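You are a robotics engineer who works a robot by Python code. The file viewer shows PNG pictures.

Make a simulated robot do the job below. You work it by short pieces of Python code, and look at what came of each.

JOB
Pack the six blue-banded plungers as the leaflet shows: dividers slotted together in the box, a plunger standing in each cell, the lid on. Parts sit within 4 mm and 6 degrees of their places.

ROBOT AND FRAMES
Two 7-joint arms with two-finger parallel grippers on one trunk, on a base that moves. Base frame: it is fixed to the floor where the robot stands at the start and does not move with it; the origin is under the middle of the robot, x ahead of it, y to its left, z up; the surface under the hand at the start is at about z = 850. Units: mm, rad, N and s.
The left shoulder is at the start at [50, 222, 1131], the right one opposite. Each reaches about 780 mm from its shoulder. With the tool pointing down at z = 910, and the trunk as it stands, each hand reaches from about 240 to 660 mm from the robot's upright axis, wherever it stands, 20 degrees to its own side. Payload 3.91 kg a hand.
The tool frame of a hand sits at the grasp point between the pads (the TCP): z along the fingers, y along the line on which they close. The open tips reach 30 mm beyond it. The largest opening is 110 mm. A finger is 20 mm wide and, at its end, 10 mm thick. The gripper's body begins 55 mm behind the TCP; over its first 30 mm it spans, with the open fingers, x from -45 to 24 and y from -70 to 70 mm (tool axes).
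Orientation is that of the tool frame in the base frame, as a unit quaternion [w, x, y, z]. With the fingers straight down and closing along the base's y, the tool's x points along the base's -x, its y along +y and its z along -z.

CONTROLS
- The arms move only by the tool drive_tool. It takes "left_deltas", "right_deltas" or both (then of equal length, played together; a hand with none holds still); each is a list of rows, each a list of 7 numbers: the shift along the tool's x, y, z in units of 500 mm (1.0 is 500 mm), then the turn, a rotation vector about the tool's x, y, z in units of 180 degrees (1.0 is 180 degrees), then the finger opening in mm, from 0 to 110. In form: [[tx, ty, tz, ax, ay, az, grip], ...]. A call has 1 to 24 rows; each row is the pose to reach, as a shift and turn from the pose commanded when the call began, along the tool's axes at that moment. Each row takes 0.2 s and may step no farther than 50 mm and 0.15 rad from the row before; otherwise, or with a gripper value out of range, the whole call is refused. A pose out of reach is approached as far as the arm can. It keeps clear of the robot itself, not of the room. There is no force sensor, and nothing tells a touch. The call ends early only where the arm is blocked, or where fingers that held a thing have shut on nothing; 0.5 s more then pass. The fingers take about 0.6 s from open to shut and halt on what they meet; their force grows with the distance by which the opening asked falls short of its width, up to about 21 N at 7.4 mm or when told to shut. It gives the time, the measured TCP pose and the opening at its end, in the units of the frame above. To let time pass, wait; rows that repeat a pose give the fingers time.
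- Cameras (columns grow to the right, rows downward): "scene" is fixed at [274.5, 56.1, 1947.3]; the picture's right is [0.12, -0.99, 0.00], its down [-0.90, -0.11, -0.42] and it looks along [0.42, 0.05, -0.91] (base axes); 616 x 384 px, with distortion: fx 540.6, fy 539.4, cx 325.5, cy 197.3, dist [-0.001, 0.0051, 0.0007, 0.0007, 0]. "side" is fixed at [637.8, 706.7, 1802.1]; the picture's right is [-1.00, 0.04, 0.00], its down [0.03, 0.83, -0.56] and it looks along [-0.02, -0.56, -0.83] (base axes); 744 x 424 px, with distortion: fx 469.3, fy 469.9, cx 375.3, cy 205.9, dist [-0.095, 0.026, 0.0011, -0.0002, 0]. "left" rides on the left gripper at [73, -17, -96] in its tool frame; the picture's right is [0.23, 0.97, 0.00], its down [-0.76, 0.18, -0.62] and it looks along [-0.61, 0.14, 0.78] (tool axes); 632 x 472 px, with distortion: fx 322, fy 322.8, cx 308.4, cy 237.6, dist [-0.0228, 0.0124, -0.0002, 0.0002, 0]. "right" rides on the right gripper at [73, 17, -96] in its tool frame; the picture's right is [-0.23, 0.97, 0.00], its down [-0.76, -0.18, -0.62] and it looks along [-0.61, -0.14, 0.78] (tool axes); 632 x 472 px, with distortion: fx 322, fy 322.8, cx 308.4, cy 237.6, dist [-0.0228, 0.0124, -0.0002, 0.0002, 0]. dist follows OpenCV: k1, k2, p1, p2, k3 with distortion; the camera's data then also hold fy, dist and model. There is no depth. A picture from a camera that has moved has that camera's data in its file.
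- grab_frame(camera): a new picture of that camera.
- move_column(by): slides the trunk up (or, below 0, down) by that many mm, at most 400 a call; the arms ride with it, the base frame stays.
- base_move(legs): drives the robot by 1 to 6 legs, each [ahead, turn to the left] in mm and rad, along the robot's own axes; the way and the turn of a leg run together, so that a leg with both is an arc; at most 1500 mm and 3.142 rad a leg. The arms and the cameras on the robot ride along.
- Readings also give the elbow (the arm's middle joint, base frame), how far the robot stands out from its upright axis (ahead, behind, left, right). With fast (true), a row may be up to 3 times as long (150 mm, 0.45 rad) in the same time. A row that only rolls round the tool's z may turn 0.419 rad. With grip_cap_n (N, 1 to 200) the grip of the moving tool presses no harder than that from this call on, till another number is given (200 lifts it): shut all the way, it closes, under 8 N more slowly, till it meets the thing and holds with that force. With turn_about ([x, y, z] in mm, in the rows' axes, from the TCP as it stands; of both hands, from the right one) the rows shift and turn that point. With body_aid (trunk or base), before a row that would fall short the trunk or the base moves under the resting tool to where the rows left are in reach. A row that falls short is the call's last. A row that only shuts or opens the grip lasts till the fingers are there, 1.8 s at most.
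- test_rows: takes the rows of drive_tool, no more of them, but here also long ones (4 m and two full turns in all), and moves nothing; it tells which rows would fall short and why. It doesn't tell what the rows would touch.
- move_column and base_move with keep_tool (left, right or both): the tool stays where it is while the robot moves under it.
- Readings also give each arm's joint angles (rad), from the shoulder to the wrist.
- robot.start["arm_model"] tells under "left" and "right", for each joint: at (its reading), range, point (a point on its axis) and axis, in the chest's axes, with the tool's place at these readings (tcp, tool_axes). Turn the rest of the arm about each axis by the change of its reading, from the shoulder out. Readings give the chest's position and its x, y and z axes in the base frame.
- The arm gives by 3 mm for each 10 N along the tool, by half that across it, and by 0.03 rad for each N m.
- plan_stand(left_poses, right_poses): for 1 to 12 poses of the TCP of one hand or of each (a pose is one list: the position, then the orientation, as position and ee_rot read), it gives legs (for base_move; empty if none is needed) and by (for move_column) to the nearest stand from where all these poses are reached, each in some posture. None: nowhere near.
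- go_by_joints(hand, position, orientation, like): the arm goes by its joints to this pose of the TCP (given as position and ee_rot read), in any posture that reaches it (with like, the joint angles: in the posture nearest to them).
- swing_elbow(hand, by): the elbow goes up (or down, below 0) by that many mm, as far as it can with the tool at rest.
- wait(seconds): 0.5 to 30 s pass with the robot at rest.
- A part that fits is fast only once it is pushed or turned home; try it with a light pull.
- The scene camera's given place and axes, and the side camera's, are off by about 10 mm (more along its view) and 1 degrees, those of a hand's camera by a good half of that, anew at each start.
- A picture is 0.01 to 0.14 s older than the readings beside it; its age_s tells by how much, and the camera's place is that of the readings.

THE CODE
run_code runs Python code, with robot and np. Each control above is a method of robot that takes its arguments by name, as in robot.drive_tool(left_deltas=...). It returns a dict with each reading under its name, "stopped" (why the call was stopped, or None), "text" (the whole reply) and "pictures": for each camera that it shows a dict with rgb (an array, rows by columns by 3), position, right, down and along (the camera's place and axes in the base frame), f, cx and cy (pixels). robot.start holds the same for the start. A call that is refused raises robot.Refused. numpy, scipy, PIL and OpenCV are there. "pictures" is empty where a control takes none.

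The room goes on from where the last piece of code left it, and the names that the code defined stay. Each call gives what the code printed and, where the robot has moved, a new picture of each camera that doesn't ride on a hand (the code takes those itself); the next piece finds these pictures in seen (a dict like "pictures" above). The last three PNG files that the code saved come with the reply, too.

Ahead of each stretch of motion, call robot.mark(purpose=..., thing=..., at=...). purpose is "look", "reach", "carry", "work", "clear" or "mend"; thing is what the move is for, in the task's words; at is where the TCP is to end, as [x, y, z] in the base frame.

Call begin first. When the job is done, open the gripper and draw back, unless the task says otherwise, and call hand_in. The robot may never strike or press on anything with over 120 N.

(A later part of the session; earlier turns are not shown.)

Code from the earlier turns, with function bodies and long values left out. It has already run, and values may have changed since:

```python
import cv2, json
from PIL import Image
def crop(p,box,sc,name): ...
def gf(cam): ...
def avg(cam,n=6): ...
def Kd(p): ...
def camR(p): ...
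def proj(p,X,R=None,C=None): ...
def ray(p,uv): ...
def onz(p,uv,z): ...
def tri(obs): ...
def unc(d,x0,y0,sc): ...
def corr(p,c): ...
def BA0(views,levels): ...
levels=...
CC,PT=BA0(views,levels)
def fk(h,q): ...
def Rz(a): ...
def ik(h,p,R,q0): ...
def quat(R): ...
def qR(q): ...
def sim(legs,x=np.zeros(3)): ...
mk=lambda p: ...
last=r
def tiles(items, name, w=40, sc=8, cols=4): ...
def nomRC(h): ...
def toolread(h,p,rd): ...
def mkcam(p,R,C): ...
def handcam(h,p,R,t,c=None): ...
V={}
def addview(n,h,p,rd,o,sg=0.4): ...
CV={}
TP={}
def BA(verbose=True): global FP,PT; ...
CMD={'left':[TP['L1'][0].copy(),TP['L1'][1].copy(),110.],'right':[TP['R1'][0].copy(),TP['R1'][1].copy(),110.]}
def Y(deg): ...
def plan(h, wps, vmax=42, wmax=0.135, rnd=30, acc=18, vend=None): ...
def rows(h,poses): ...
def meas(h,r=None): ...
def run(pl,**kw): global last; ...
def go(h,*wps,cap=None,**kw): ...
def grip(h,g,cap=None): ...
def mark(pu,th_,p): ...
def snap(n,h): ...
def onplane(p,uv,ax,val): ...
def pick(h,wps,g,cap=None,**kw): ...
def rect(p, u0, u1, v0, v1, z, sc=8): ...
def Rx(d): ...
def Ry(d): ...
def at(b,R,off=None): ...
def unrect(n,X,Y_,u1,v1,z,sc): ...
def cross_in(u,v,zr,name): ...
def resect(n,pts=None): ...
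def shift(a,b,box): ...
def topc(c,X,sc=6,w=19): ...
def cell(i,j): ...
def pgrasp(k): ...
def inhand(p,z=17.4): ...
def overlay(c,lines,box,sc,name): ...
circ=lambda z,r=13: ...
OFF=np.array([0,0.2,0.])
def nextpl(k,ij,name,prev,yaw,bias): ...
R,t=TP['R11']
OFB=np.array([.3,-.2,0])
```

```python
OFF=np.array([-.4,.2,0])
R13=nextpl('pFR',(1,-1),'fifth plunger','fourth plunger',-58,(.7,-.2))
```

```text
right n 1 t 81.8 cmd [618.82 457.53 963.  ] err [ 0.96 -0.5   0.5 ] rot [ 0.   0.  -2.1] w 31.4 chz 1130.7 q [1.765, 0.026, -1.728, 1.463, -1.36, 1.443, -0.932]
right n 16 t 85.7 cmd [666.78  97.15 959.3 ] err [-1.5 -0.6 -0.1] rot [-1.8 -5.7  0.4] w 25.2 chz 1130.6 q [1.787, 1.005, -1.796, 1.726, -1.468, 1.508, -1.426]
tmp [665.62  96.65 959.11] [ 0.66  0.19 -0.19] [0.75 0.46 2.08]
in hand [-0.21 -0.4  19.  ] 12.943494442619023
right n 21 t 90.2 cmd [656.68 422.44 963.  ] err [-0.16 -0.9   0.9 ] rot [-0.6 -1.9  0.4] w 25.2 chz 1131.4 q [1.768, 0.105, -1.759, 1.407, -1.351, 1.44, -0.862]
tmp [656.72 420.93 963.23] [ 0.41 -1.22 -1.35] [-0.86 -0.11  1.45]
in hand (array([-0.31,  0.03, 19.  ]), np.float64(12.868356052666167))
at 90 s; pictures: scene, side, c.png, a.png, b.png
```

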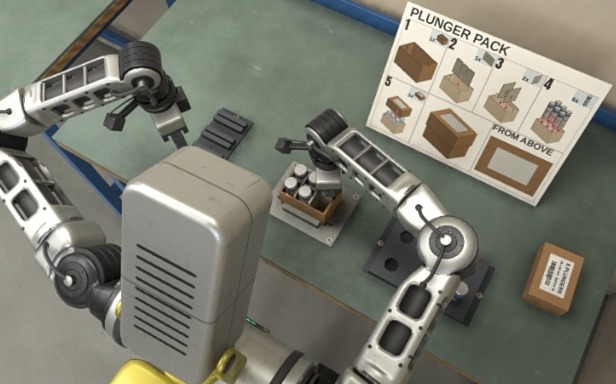

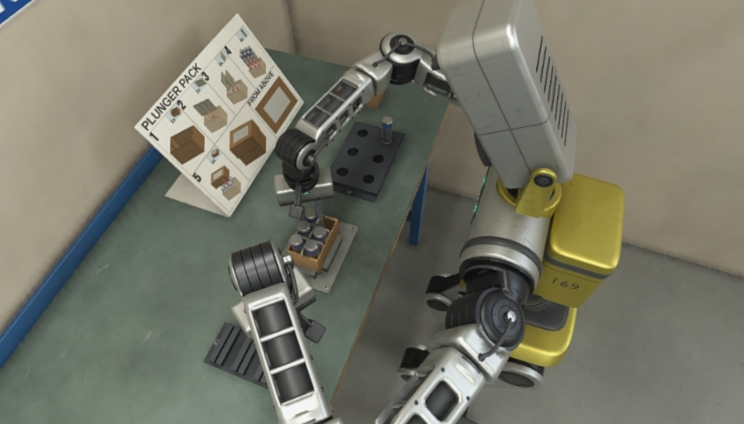

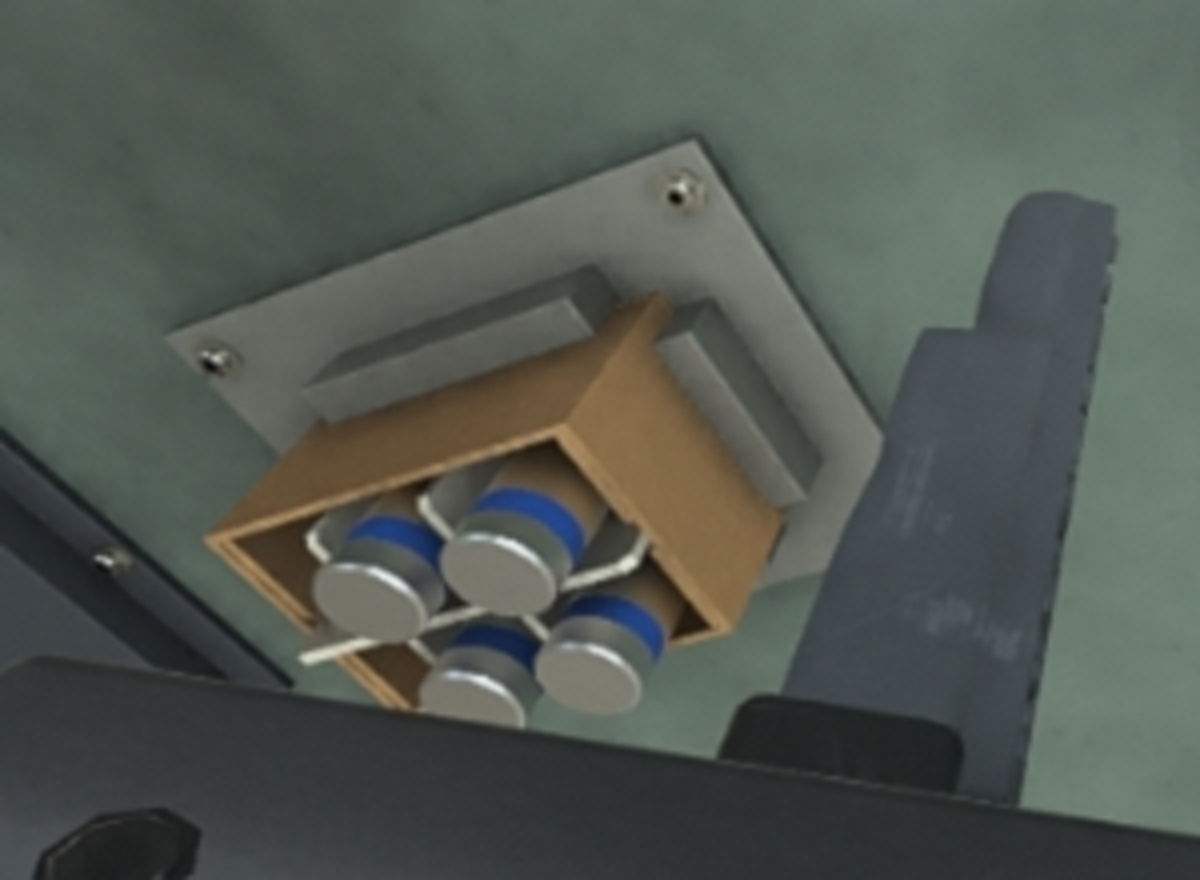

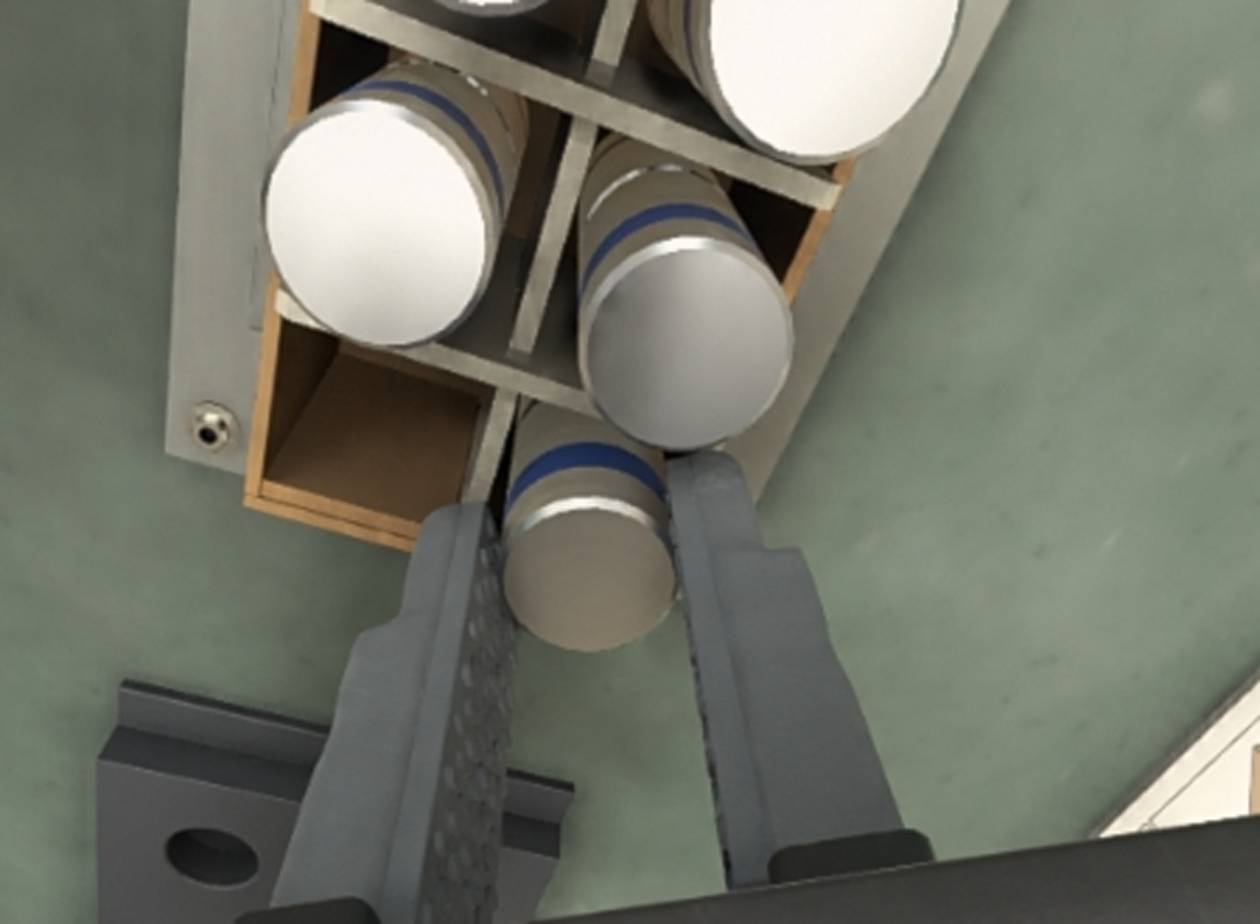

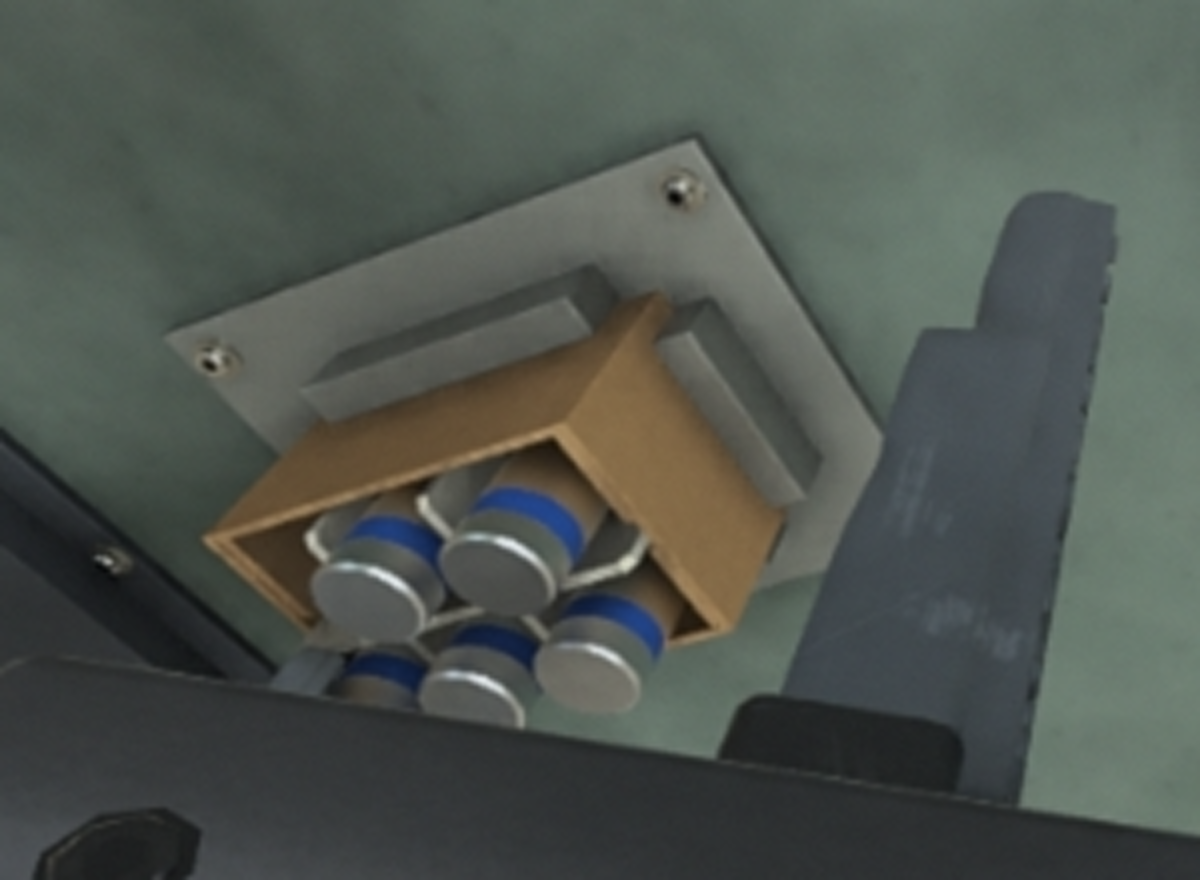

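```python
R14=nextpl('pNR',(-1,-1),'sixth plunger','fifth plunger',-45,(-.8,-.3))
```

```text
right n 1 t 90.8 cmd [656.68 422.44 963.  ] err [ 1.15 -1.43 -0.3 ] rot [-1.8 -5.7  0.4] w 31.5 chz 1131.3 q [1.768, 0.105, -1.763, 1.41, -1.354, 1.438, -0.859]
right n 16 t 94.7 cmd [597.13  96.67 959.3 ] err [-0.52 -0.52  0.9 ] rot [-0.4 -2.  -0.7] w 25.6 chz 1130.9 q [1.82, 1.185, -1.798, 2.025, -1.487, 1.532, -1.529]
tmp [596.74  95.66 959.52] [ 0.26 -0.98 -1.36] [-1.53 -2.09 -0.1 ]
in hand [ 0.4  -0.13 19.  ] 12.835446999528859
right n 21 t 99.3 cmd [620.27 421.51 963.  ] err [-0.   -0.54  1.6 ] rot [-0.4 -2.  -0.7] w 25.6 chz 1130.7 q [1.812, 0.134, -1.778, 1.569, -1.328, 1.401, -0.967]
tmp [620.88 421.56 963.82] [ 1.21  1.19 -1.57] [ 1.01 -0.34 -1.59]
in hand (array([ 0.22,  0.1 , 19.  ]), np.float64(12.847298360783281))
at 99 s; pictures: scene, side, c.png, a.png, b.png
```

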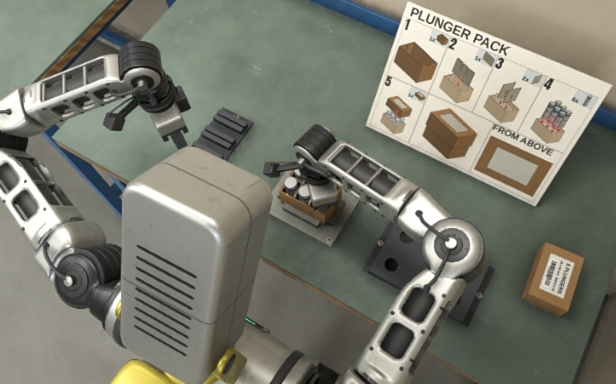

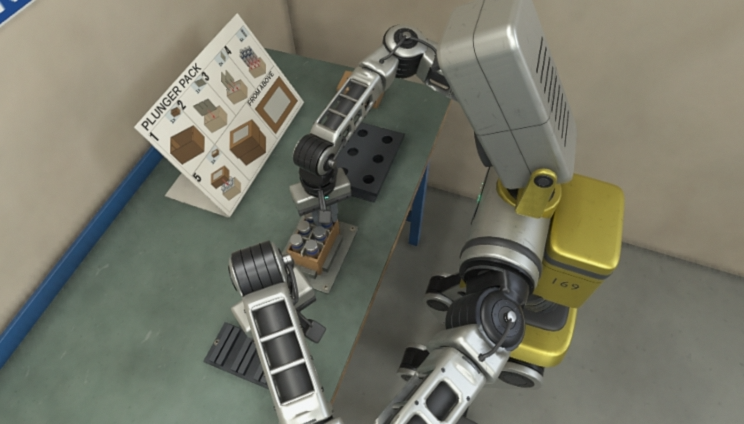

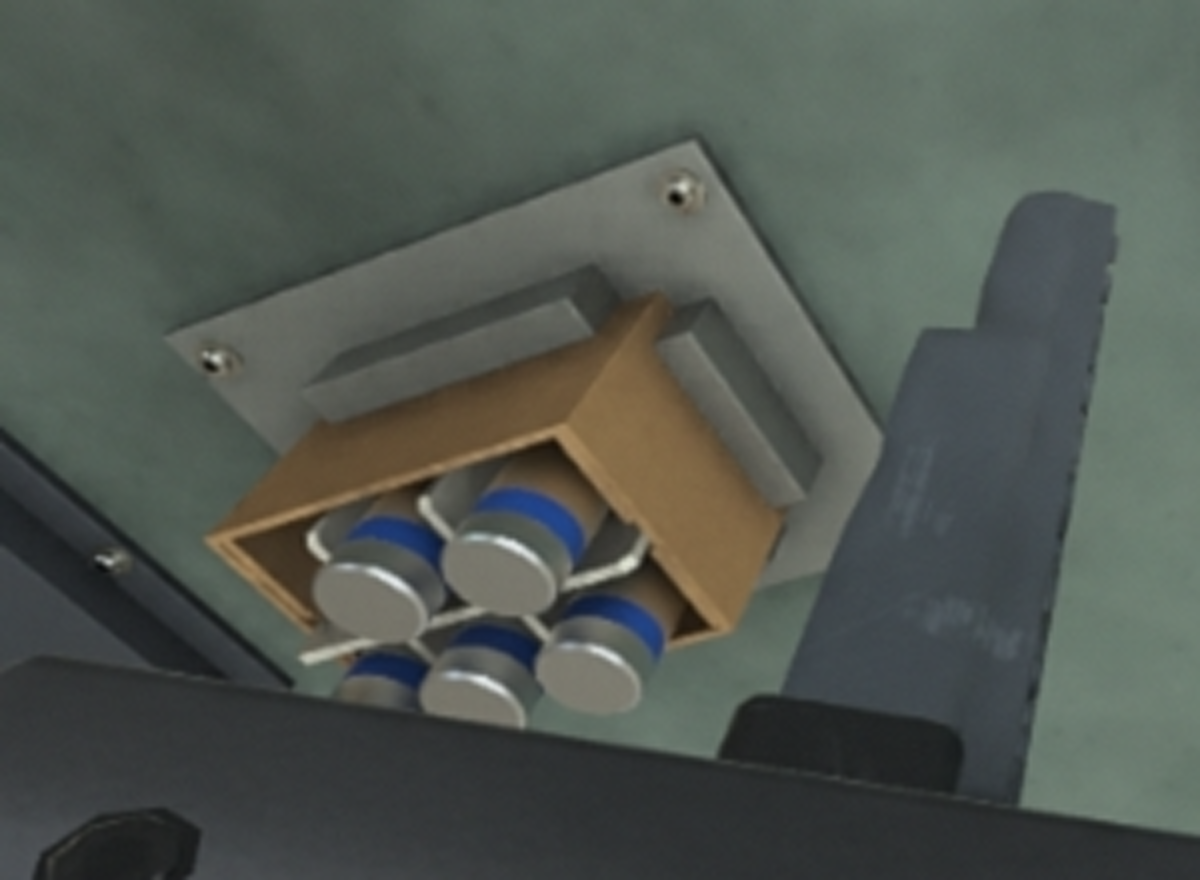

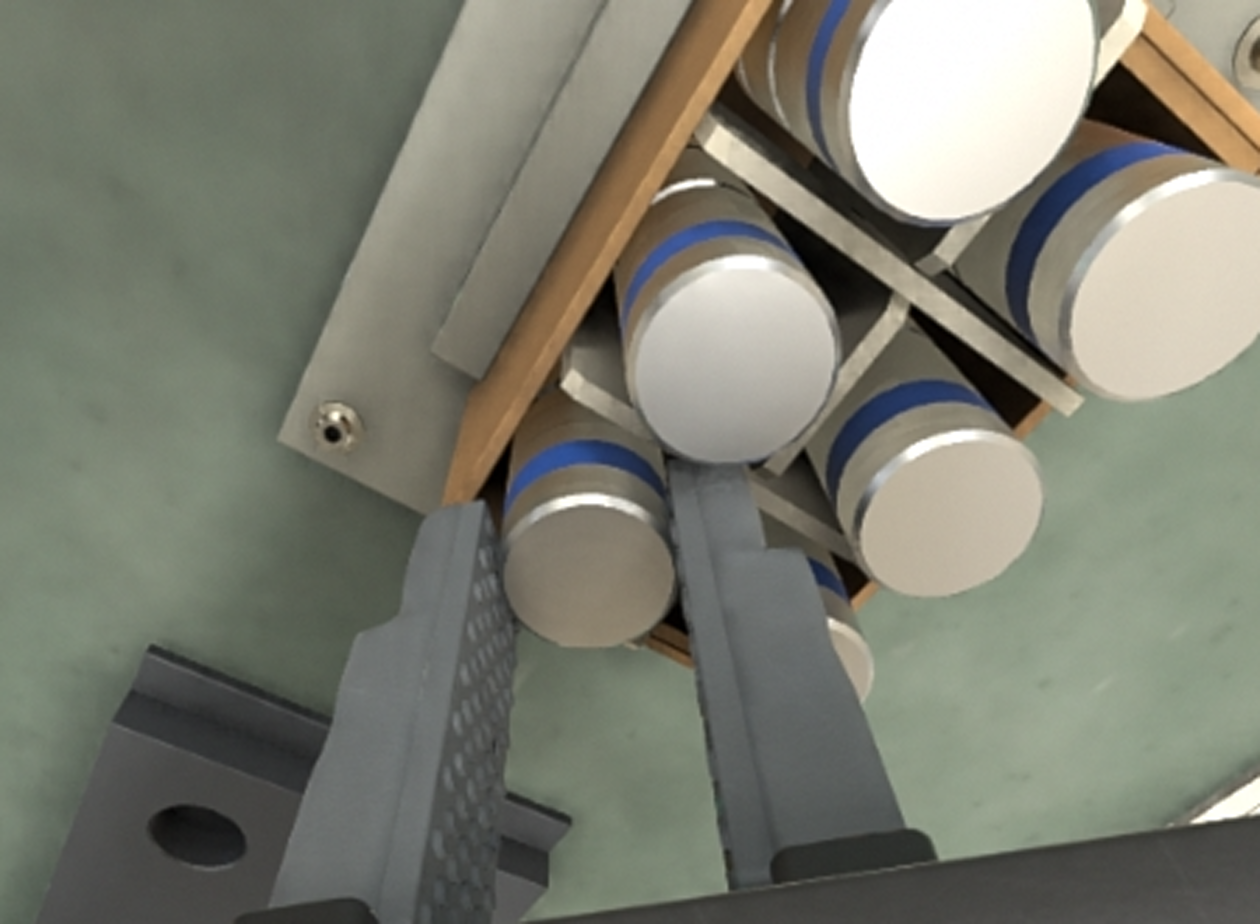

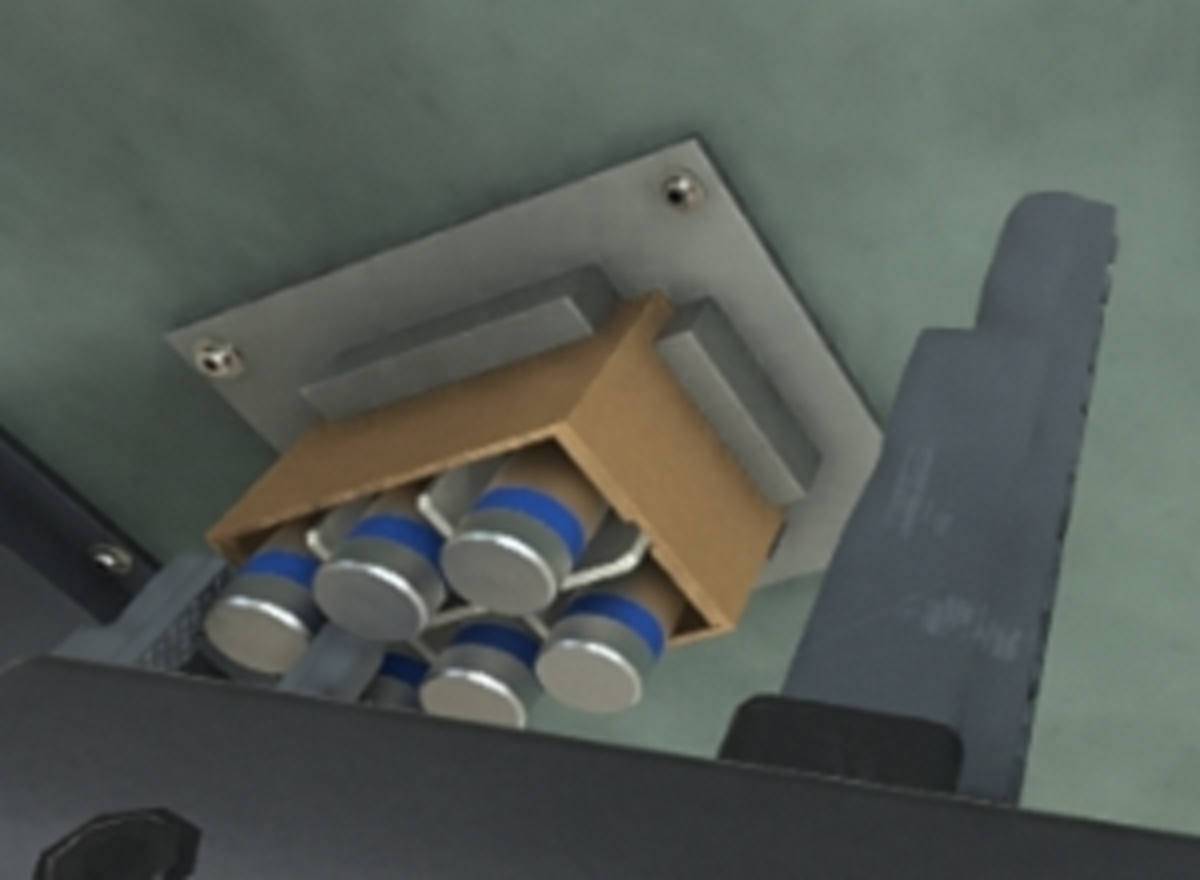

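```python
p=CMD['right'][1].copy()
mark('clear','sixth plunger',p);grip('right',31.)
lc=np.mean([PT[k] for k in ['lFL','lFR','lNL','lNR']],0);print(lc)
tgt=[lc[0],lc[1],950]
pl=plan('right',[([p[0],p[1],984],None,31,20),([p[0],p[1],1012],None,31),([lc[0],lc[1],1000],Y(-175.4),104),(tgt,None,104)],rnd=30,acc=16,wmax=.145)
tr=robot.test_rows(right_deltas=rows('right',pl[:24]))['text'];print(len(pl),tr)
assert 'every row is in reach' in tr
mark('reach','lid',tgt);run({'right':pl})
R15=snap('R15','right');crop(R15,(0,0,632,472),2,'a.png')
L17=snap('L17','left');crop(L17,(0,110,300,330),4,'b.png')
S2=last['pictures']['scene'];D2=last['pictures']['side']
Image.fromarray(np.hstack([cv2.resize(im,None,fx=7,fy=7,interpolation=cv2.INTER_CUBIC) for im in [S2['rgb'][150:240,265:355],D2['rgb'][195:285,270:360]]])).save('c.png')
```

```text
right n 1 t 99.9 cmd [620.27 421.51 963.  ] err [0.07 0.57 0.2 ] rot [-0.4 -2.  -0.7] w 31.5 chz 1130.6 q [1.812, 0.134, -1.782, 1.573, -1.332, 1.398, -0.965]
[732.   -57.63 896.39]
21 every row is in reach
right n 21 t 104.6 cmd [732.   -57.63 950.  ] err [-0.26 -0.01  0.1 ] rot [-0.5  1.9  0.7] w 104.8 chz 1131.0 q [1.857, 0.93, -2.063, 1.077, -1.295, 1.429, 0.002]
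R15 [731.39 -57.54 949.81] [-0.7   0.19 -0.57] [1.04 2.3  2.36]
L17 [ 555.83  700.21 1075.54] [-0.22  0.5   0.07] [ 1.59  0.68 -0.92]
Traceback (most recent call last):
  File "code47", line 12, in <module>
    S2=last['pictures']['scene'];D2=last['pictures']['side']
       ~~~~~~~~~~~~~~~~^^^^^^^^^
KeyError: 'scene'
at 105 s; pictures: scene, side, a.png, b.png
```

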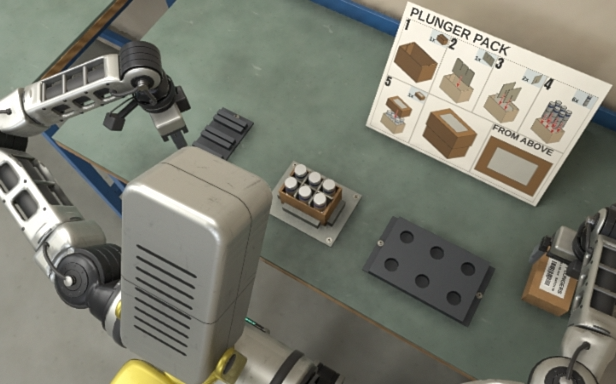

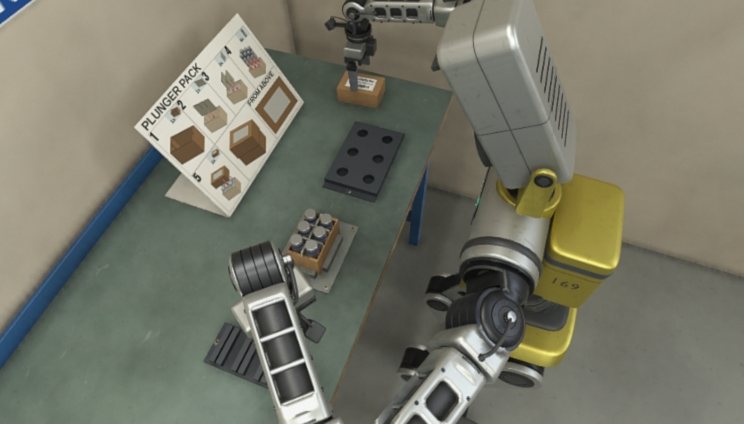

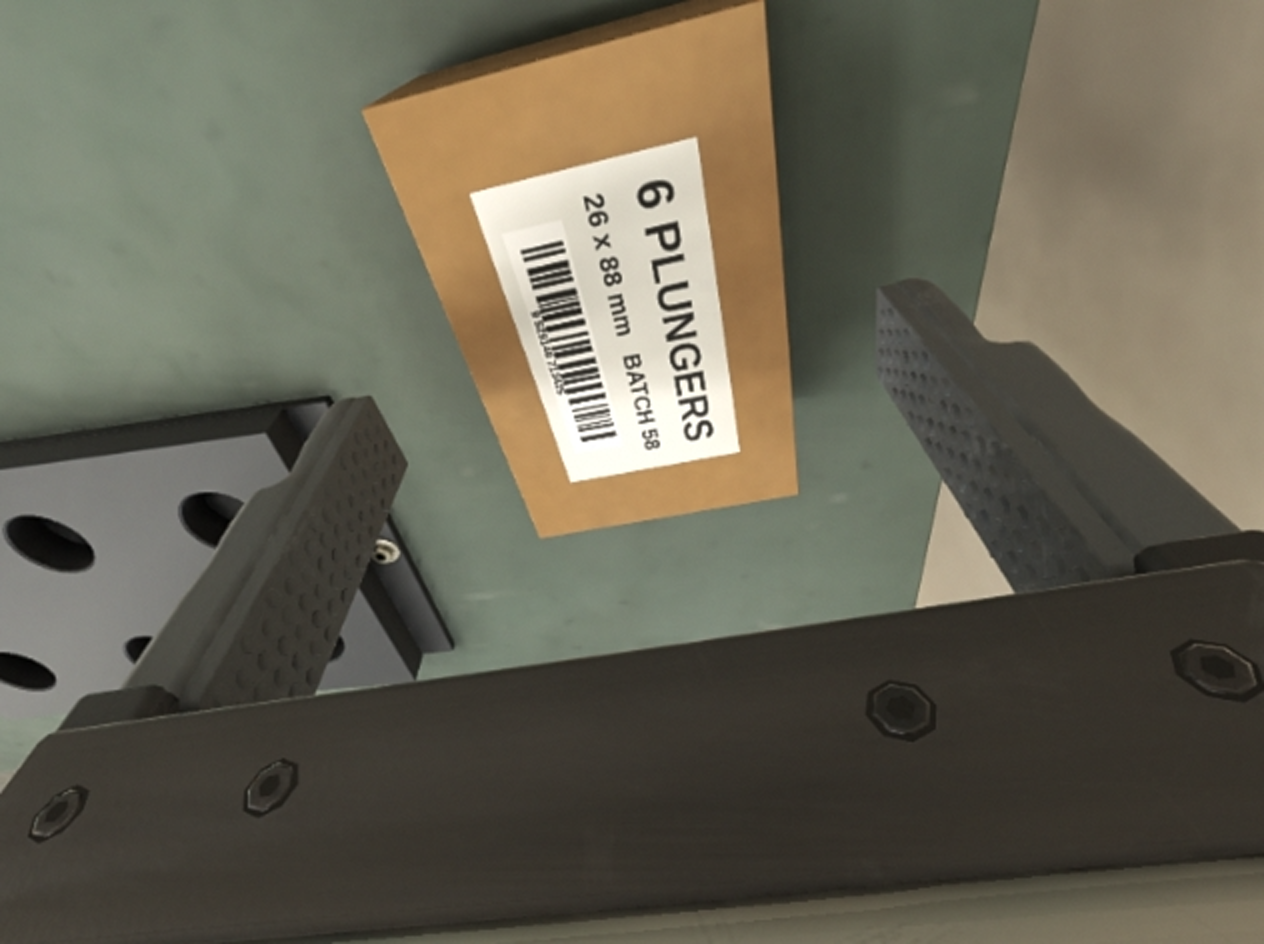

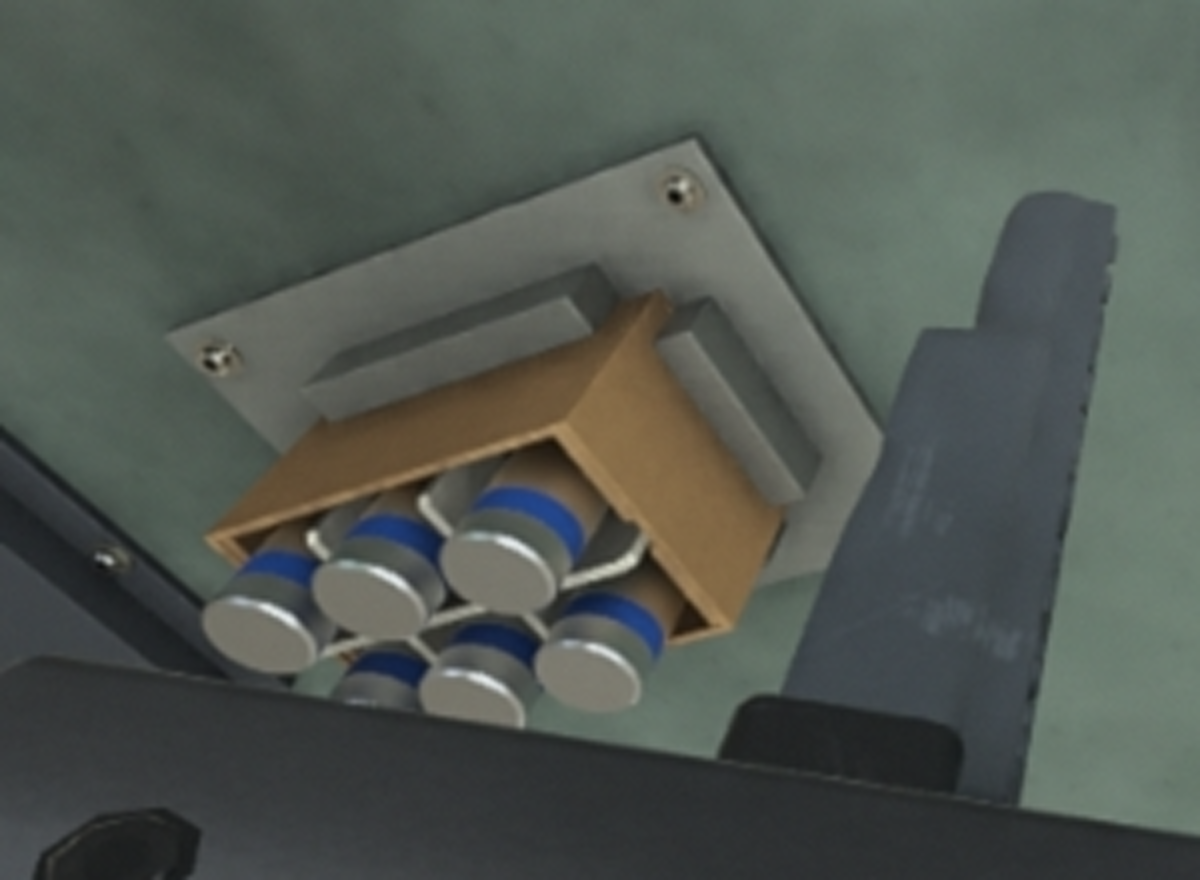

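```python
from scipy.ndimage import map_coordinates as mc
def edgeline(p,a,b,t0=.08,t1=.92,w=3,n=40):
    a=np.array(a,float);b=np.array(b,float);d=(b-a)/np.linalg.norm(b-a);nn=np.array([-d[1],d[0]]);ss=np.arange(-w,w+.01,.1);pts=[]
    im=cv2.GaussianBlur(p['rgb'].astype(np.float32),(0,0),.6)
    for t in np.linspace(t0,t1,n):
        c=a+t*(b-a);xy=c+ss[:,None]*nn
        if xy.min()<0 or xy[:,0].max()>631: continue
        pr_=np.array([mc(im[...,k],[xy[:,1],xy[:,0]],order=1) for k in range(3)]);g=np.linalg.norm(np.gradient(pr_,axis=1),axis=0);g=np.clip(g-.5*g.max(),0,None)
        pts.append(c+nn*(g@ss)/g.sum())
    K,dd=Kd(p);u=cv2.undistortPoints(np.array(pts).reshape(-1,1,2),K,dd,P=K).reshape(-1,2)
    vx,vy,x0,y0=cv2.fitLine(u.astype(np.float32),cv2.DIST_L1,0,.001,.001).ravel();return np.cross([x0,y0,1],[x0+vx*100,y0+vy*100,1.])
def redist(p,x):
    K,dd=Kd(p);return tuple(proj(p,np.linalg.solve(K,x/x[2]),np.eye(3),np.zeros(3)))
def quad(p,cs,rng=None):
    ls=[edgeline(p,cs[i],cs[(i+1)%4],*(rng[i] if rng else (.08,.92))) for i in range(4)]
    return [redist(p,np.cross(ls[i-1],ls[i])) for i in range(4)]
h2=lambda L:[((x+.5)/2-.5,(y+.5)/2-.5) for x,y in L]
lq=quad(R15,h2([(362,110),(764,0),(798,494),(540,538)]));aq=quad(R15,h2([(470,193),(696,137),(739,451),(570,482)]))
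print(np.array(lq)*2+.5,np.array(aq)*2+.5)
V['R15']['o']=dict(zip(['lFL','lFR','lNR','lNL','aFL','aFR','aNR','aNL'],lq+aq),tR=h2([(380,553)])[0]);V['R15']['sg']=.25
V['R1']['o'].update(unc(dict(aNL=(233,331),aNR=(16,405),aFR=(366,729),aFL=(565,674)),0,140,6))
levels[4]+=['aFL','aFR','aNR','aNL']
L17v=V.pop('L17')
BA(False)
R,t=TP['R15']
for k in PT:
    if k[0] in 'la':print(k,PT[k],R.T@(PT[k]-t))
S2=seen['scene'];D2=seen['side']
ims=[]
for c,pp in [(CV['S0'],S2),(CV['D0'],D2)]:
    c=dict(c,rgb=pp['rgb']);im=rect(c,590,690,395,520,946.3,5)
    for i in(-1,1):
        for j in(-1,0,1):
            X=cell(i,j);cv2.circle(im,(int((520-X[1])*5),int((690-X[0])*5)),65,(255,0,0),1)
    ims.append(im)
Image.fromarray(np.hstack(ims)).save('c.png')
```

```text
[[360.53 109.57]
 [763.74  -1.23]
 [797.89 494.1 ]
 [539.29 537.9 ]] [[468.79 192.86]
 [696.36 136.53]
 [739.4  451.67]
 [570.1  482.26]]
rms 0.5750611773175579 finger [ 9.7   0.32 29.92]
scene [ 2.01 -8.55  8.58] [-0.28 -1.2  -0.19]
side [-4.45 -0.77 10.93] [ 0.42 -0.39  0.34]
left [ 0.35 -0.31  6.07] [-0.53 -0.5  -0.42]
right [-1.21 -0.36  7.72] [-0.06  0.27 -0.  ]
S0 {}
D0 {}
L0 [ 216.45  264.94 1219.29] [0.08 0.67 0.13] [ 0.49 -0.3   0.93] {}
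R0 [ 462.55   50.68 1091.98] [ 0.09 -0.23  0.4 ] [ 0.25 -0.47  0.08] {}
L1 [ 511.31  548.97 1219.38] [-0.05 -0.12  0.85] [-0.38 -0.53 -0.91] {'tL': array([-1.3, -0.7])}
R1 [ 655.33  254.03 1091.13] [-0.23 -0.07  0.49] [-0.23  0.19 -0.84] {}
L2 [668.56 729.14 985.38] [ 0.26 -1.11 -0.49] [-0.08 -0.06 -0.11] {}
L3 [667.19 728.76 929.12] [0.02 0.03 0.2 ] [-0.2  -0.02  0.51] {}
L4 [ 638.34  457.45 1007.27] [-0.77 -0.49 -0.15] [-0.17  0.14  0.16] {}
L7 [637.67 457.95 931.96] [ 0.02 -1.55 -0.49] [-0.16 -0.03 -0.1 ] {}
L8 [616.58 742.92 929.36] [-0.13 -0.7  -0.05] [-0.06  0.03 -0.27] {}
L9 [ 653.46  440.71 1010.26] [ 0.42 -0.05 -1.  ] [-0.04  0.03 -0.17] {}
L12 [716.66 744.27 930.28] [ 0.33  0.36 -0.06] [ 0.09 -0.11 -0.  ] {}
L13 [ 653.87  474.93 1010.12] [ 0.15  0.4  -0.32] [0.01 0.24 0.02] {}
R6 [665.36 237.52 986.77] [-0.07  0.29  0.16] [ 0.35 -0.13 -0.42] {}
L16 [ 555.07  699.44 1075.1 ] [-0.54 -0.57 -0.05] [0.12 0.17 0.19] {}
R8 [ 653.84  491.39 1044.82] [ 0.03  0.44 -1.08] [ 0.49 -0.08  0.47] {'BNL': array([-0.5,  1.2])}
R9 [657.29 490.97 965.41] [0.14 0.35 0.75] [-0.6   0.04  0.22] {'BNL': array([ 0.4, -1.5])}
R10 [620.57 493.29 964.  ] [-0.11  0.53  0.62] [ 0.13 -0.06 -0.42] {}
R11 [656.32 456.64 963.35] [-0.4   1.17 -0.32] [ 0.35  0.1  -0.33] {}
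R15 [731.93 -57.36 950.06] [0.54 0.18 0.25] [0.11 0.09 0.58] {}
aFL [768.81 -30.7  897.59] [ 39.13 -23.53  52.34]
aFR [772.55 -78.68 897.61] [38.9  24.6  52.33]
aNL [688.66 -36.96 897.55] [-41.26 -23.91  52.65]
aNR [692.51 -85.05 897.57] [-41.4   24.33  52.63]
lFL [786.91 -14.18 897.59] [ 58.53 -38.49  52.28]
lFR [793.09 -92.17 897.46] [58.25 39.74 52.41]
lNL [668.22 -23.35 897.35] [-60.5  -39.16  52.91]
lNR [ 674.79 -101.46  897.75] [-60.42  39.23  52.52]
at 105 s; pictures: c.png
```

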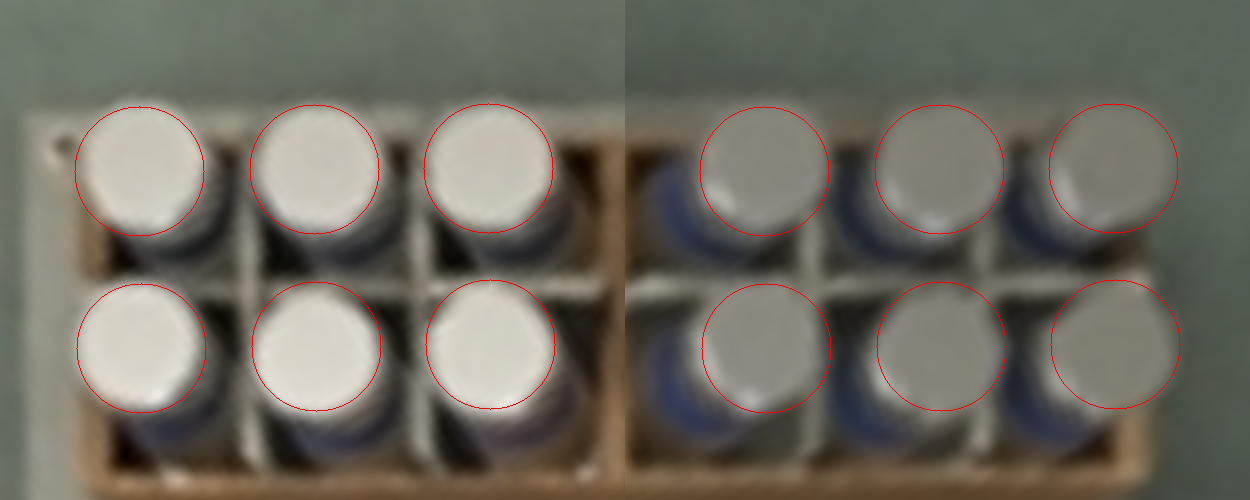

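```python
lc=np.mean([PT[k] for k in ['aFL','aFR','aNL','aNR']],0)
tgt=lc-(t-CMD['right'][1]);tgt[2]=898;print(tgt)
mark('reach','lid',tgt)
pick('right',[(tgt,Y(-175.6),96)],0,acc=10)
R16=snap('R16','right');crop(R16,(0,0,632,472),2,'a.png')
```

```text
[730.7  -58.12 898.  ]
right n 6 t 106.5 cmd [730.7  -58.12 898.  ] err [ 0.46 -0.2   0.8 ] rot [ 1.   4.4 -3.7] w 77.9 chz 1131.0 q [1.747, 0.93, -2.063, 1.072, -1.302, 1.321, 0.007]
R16 [730.72 -58.12 897.81] [-0.88  0.4  -1.97] [0.99 0.84 1.63]
at 107 s; pictures: scene, side, a.png
```

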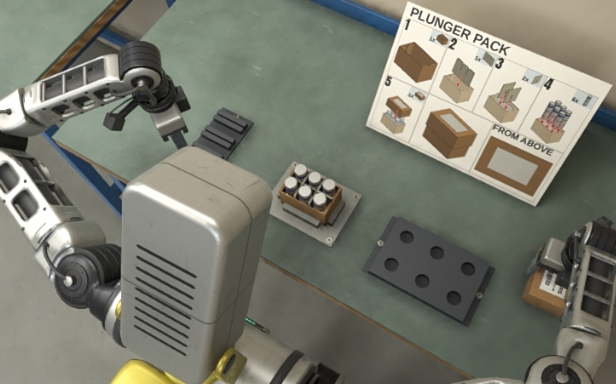

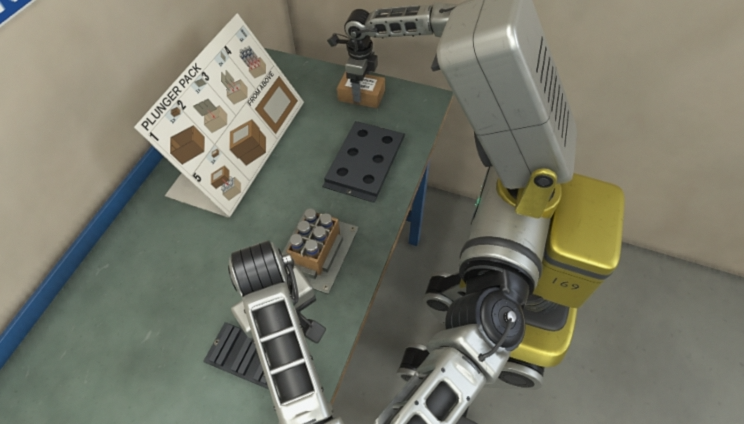

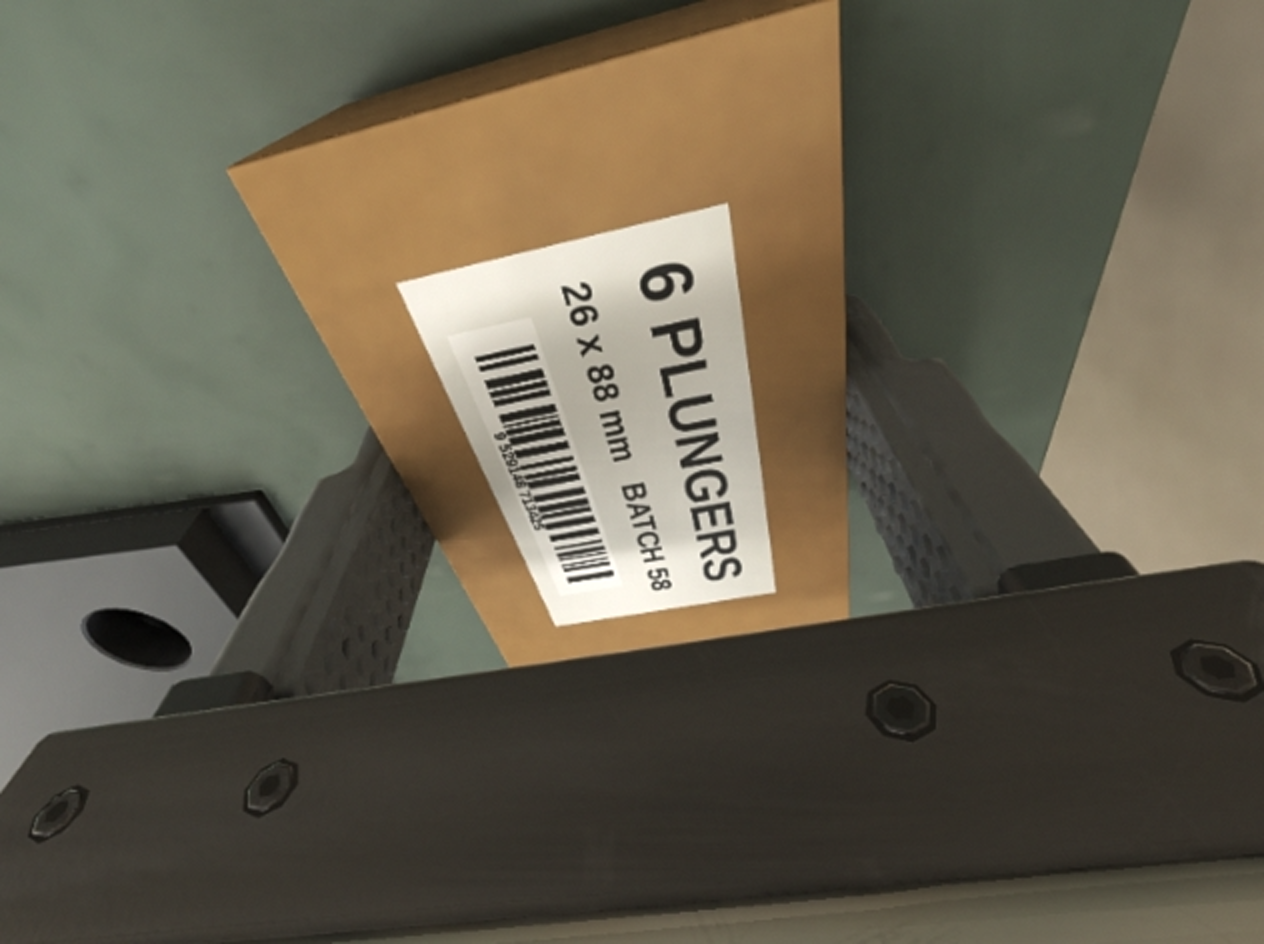

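```python
p=CMD['right'][1].copy();RL=Y(-89.4)
BC=(PT['BFL']+PT['BNR'])/2*[1,1,0];print(BC)
c=BC-[.1,-.7,0]
mark('carry','lid',[c[0],c[1],983])
go('right',([p[0],p[1],960],None,0),([p[0]-30,p[1]+150,1030],Y(-150),0),([c[0],c[1],1030],RL,0),([c[0],c[1],1002],None,0,18),([c[0],c[1],983],None,0,8),rnd=45,acc=12,vmax=40)
R17=snap('R17','right');crop(R17,(0,0,632,472),2,'a.png')
L18=snap('L18','left');crop(L18,(20,130,230,310),6,'b.png')
```

```text
[638.24 456.88   0.  ]
right n 22 t 111.4 cmd [638.14 457.58 983.  ] err [ 0.35 -0.89  1.3 ] rot [2.8 0.6 1.2] w 77.9 chz 1131.4 q [1.854, 0.0, -1.791, 1.367, -1.244, 1.421, -0.271]
R17 [637.87 456.54 983.9 ] [-1.24 -0.31 -0.8 ] [-2.59  0.92 -2.12]
L18 [ 555.8   700.26 1075.48] [-0.19  0.41  0.17] [ 1.6   0.8  -0.82]
at 111 s; pictures: scene, side, a.png, b.png
```

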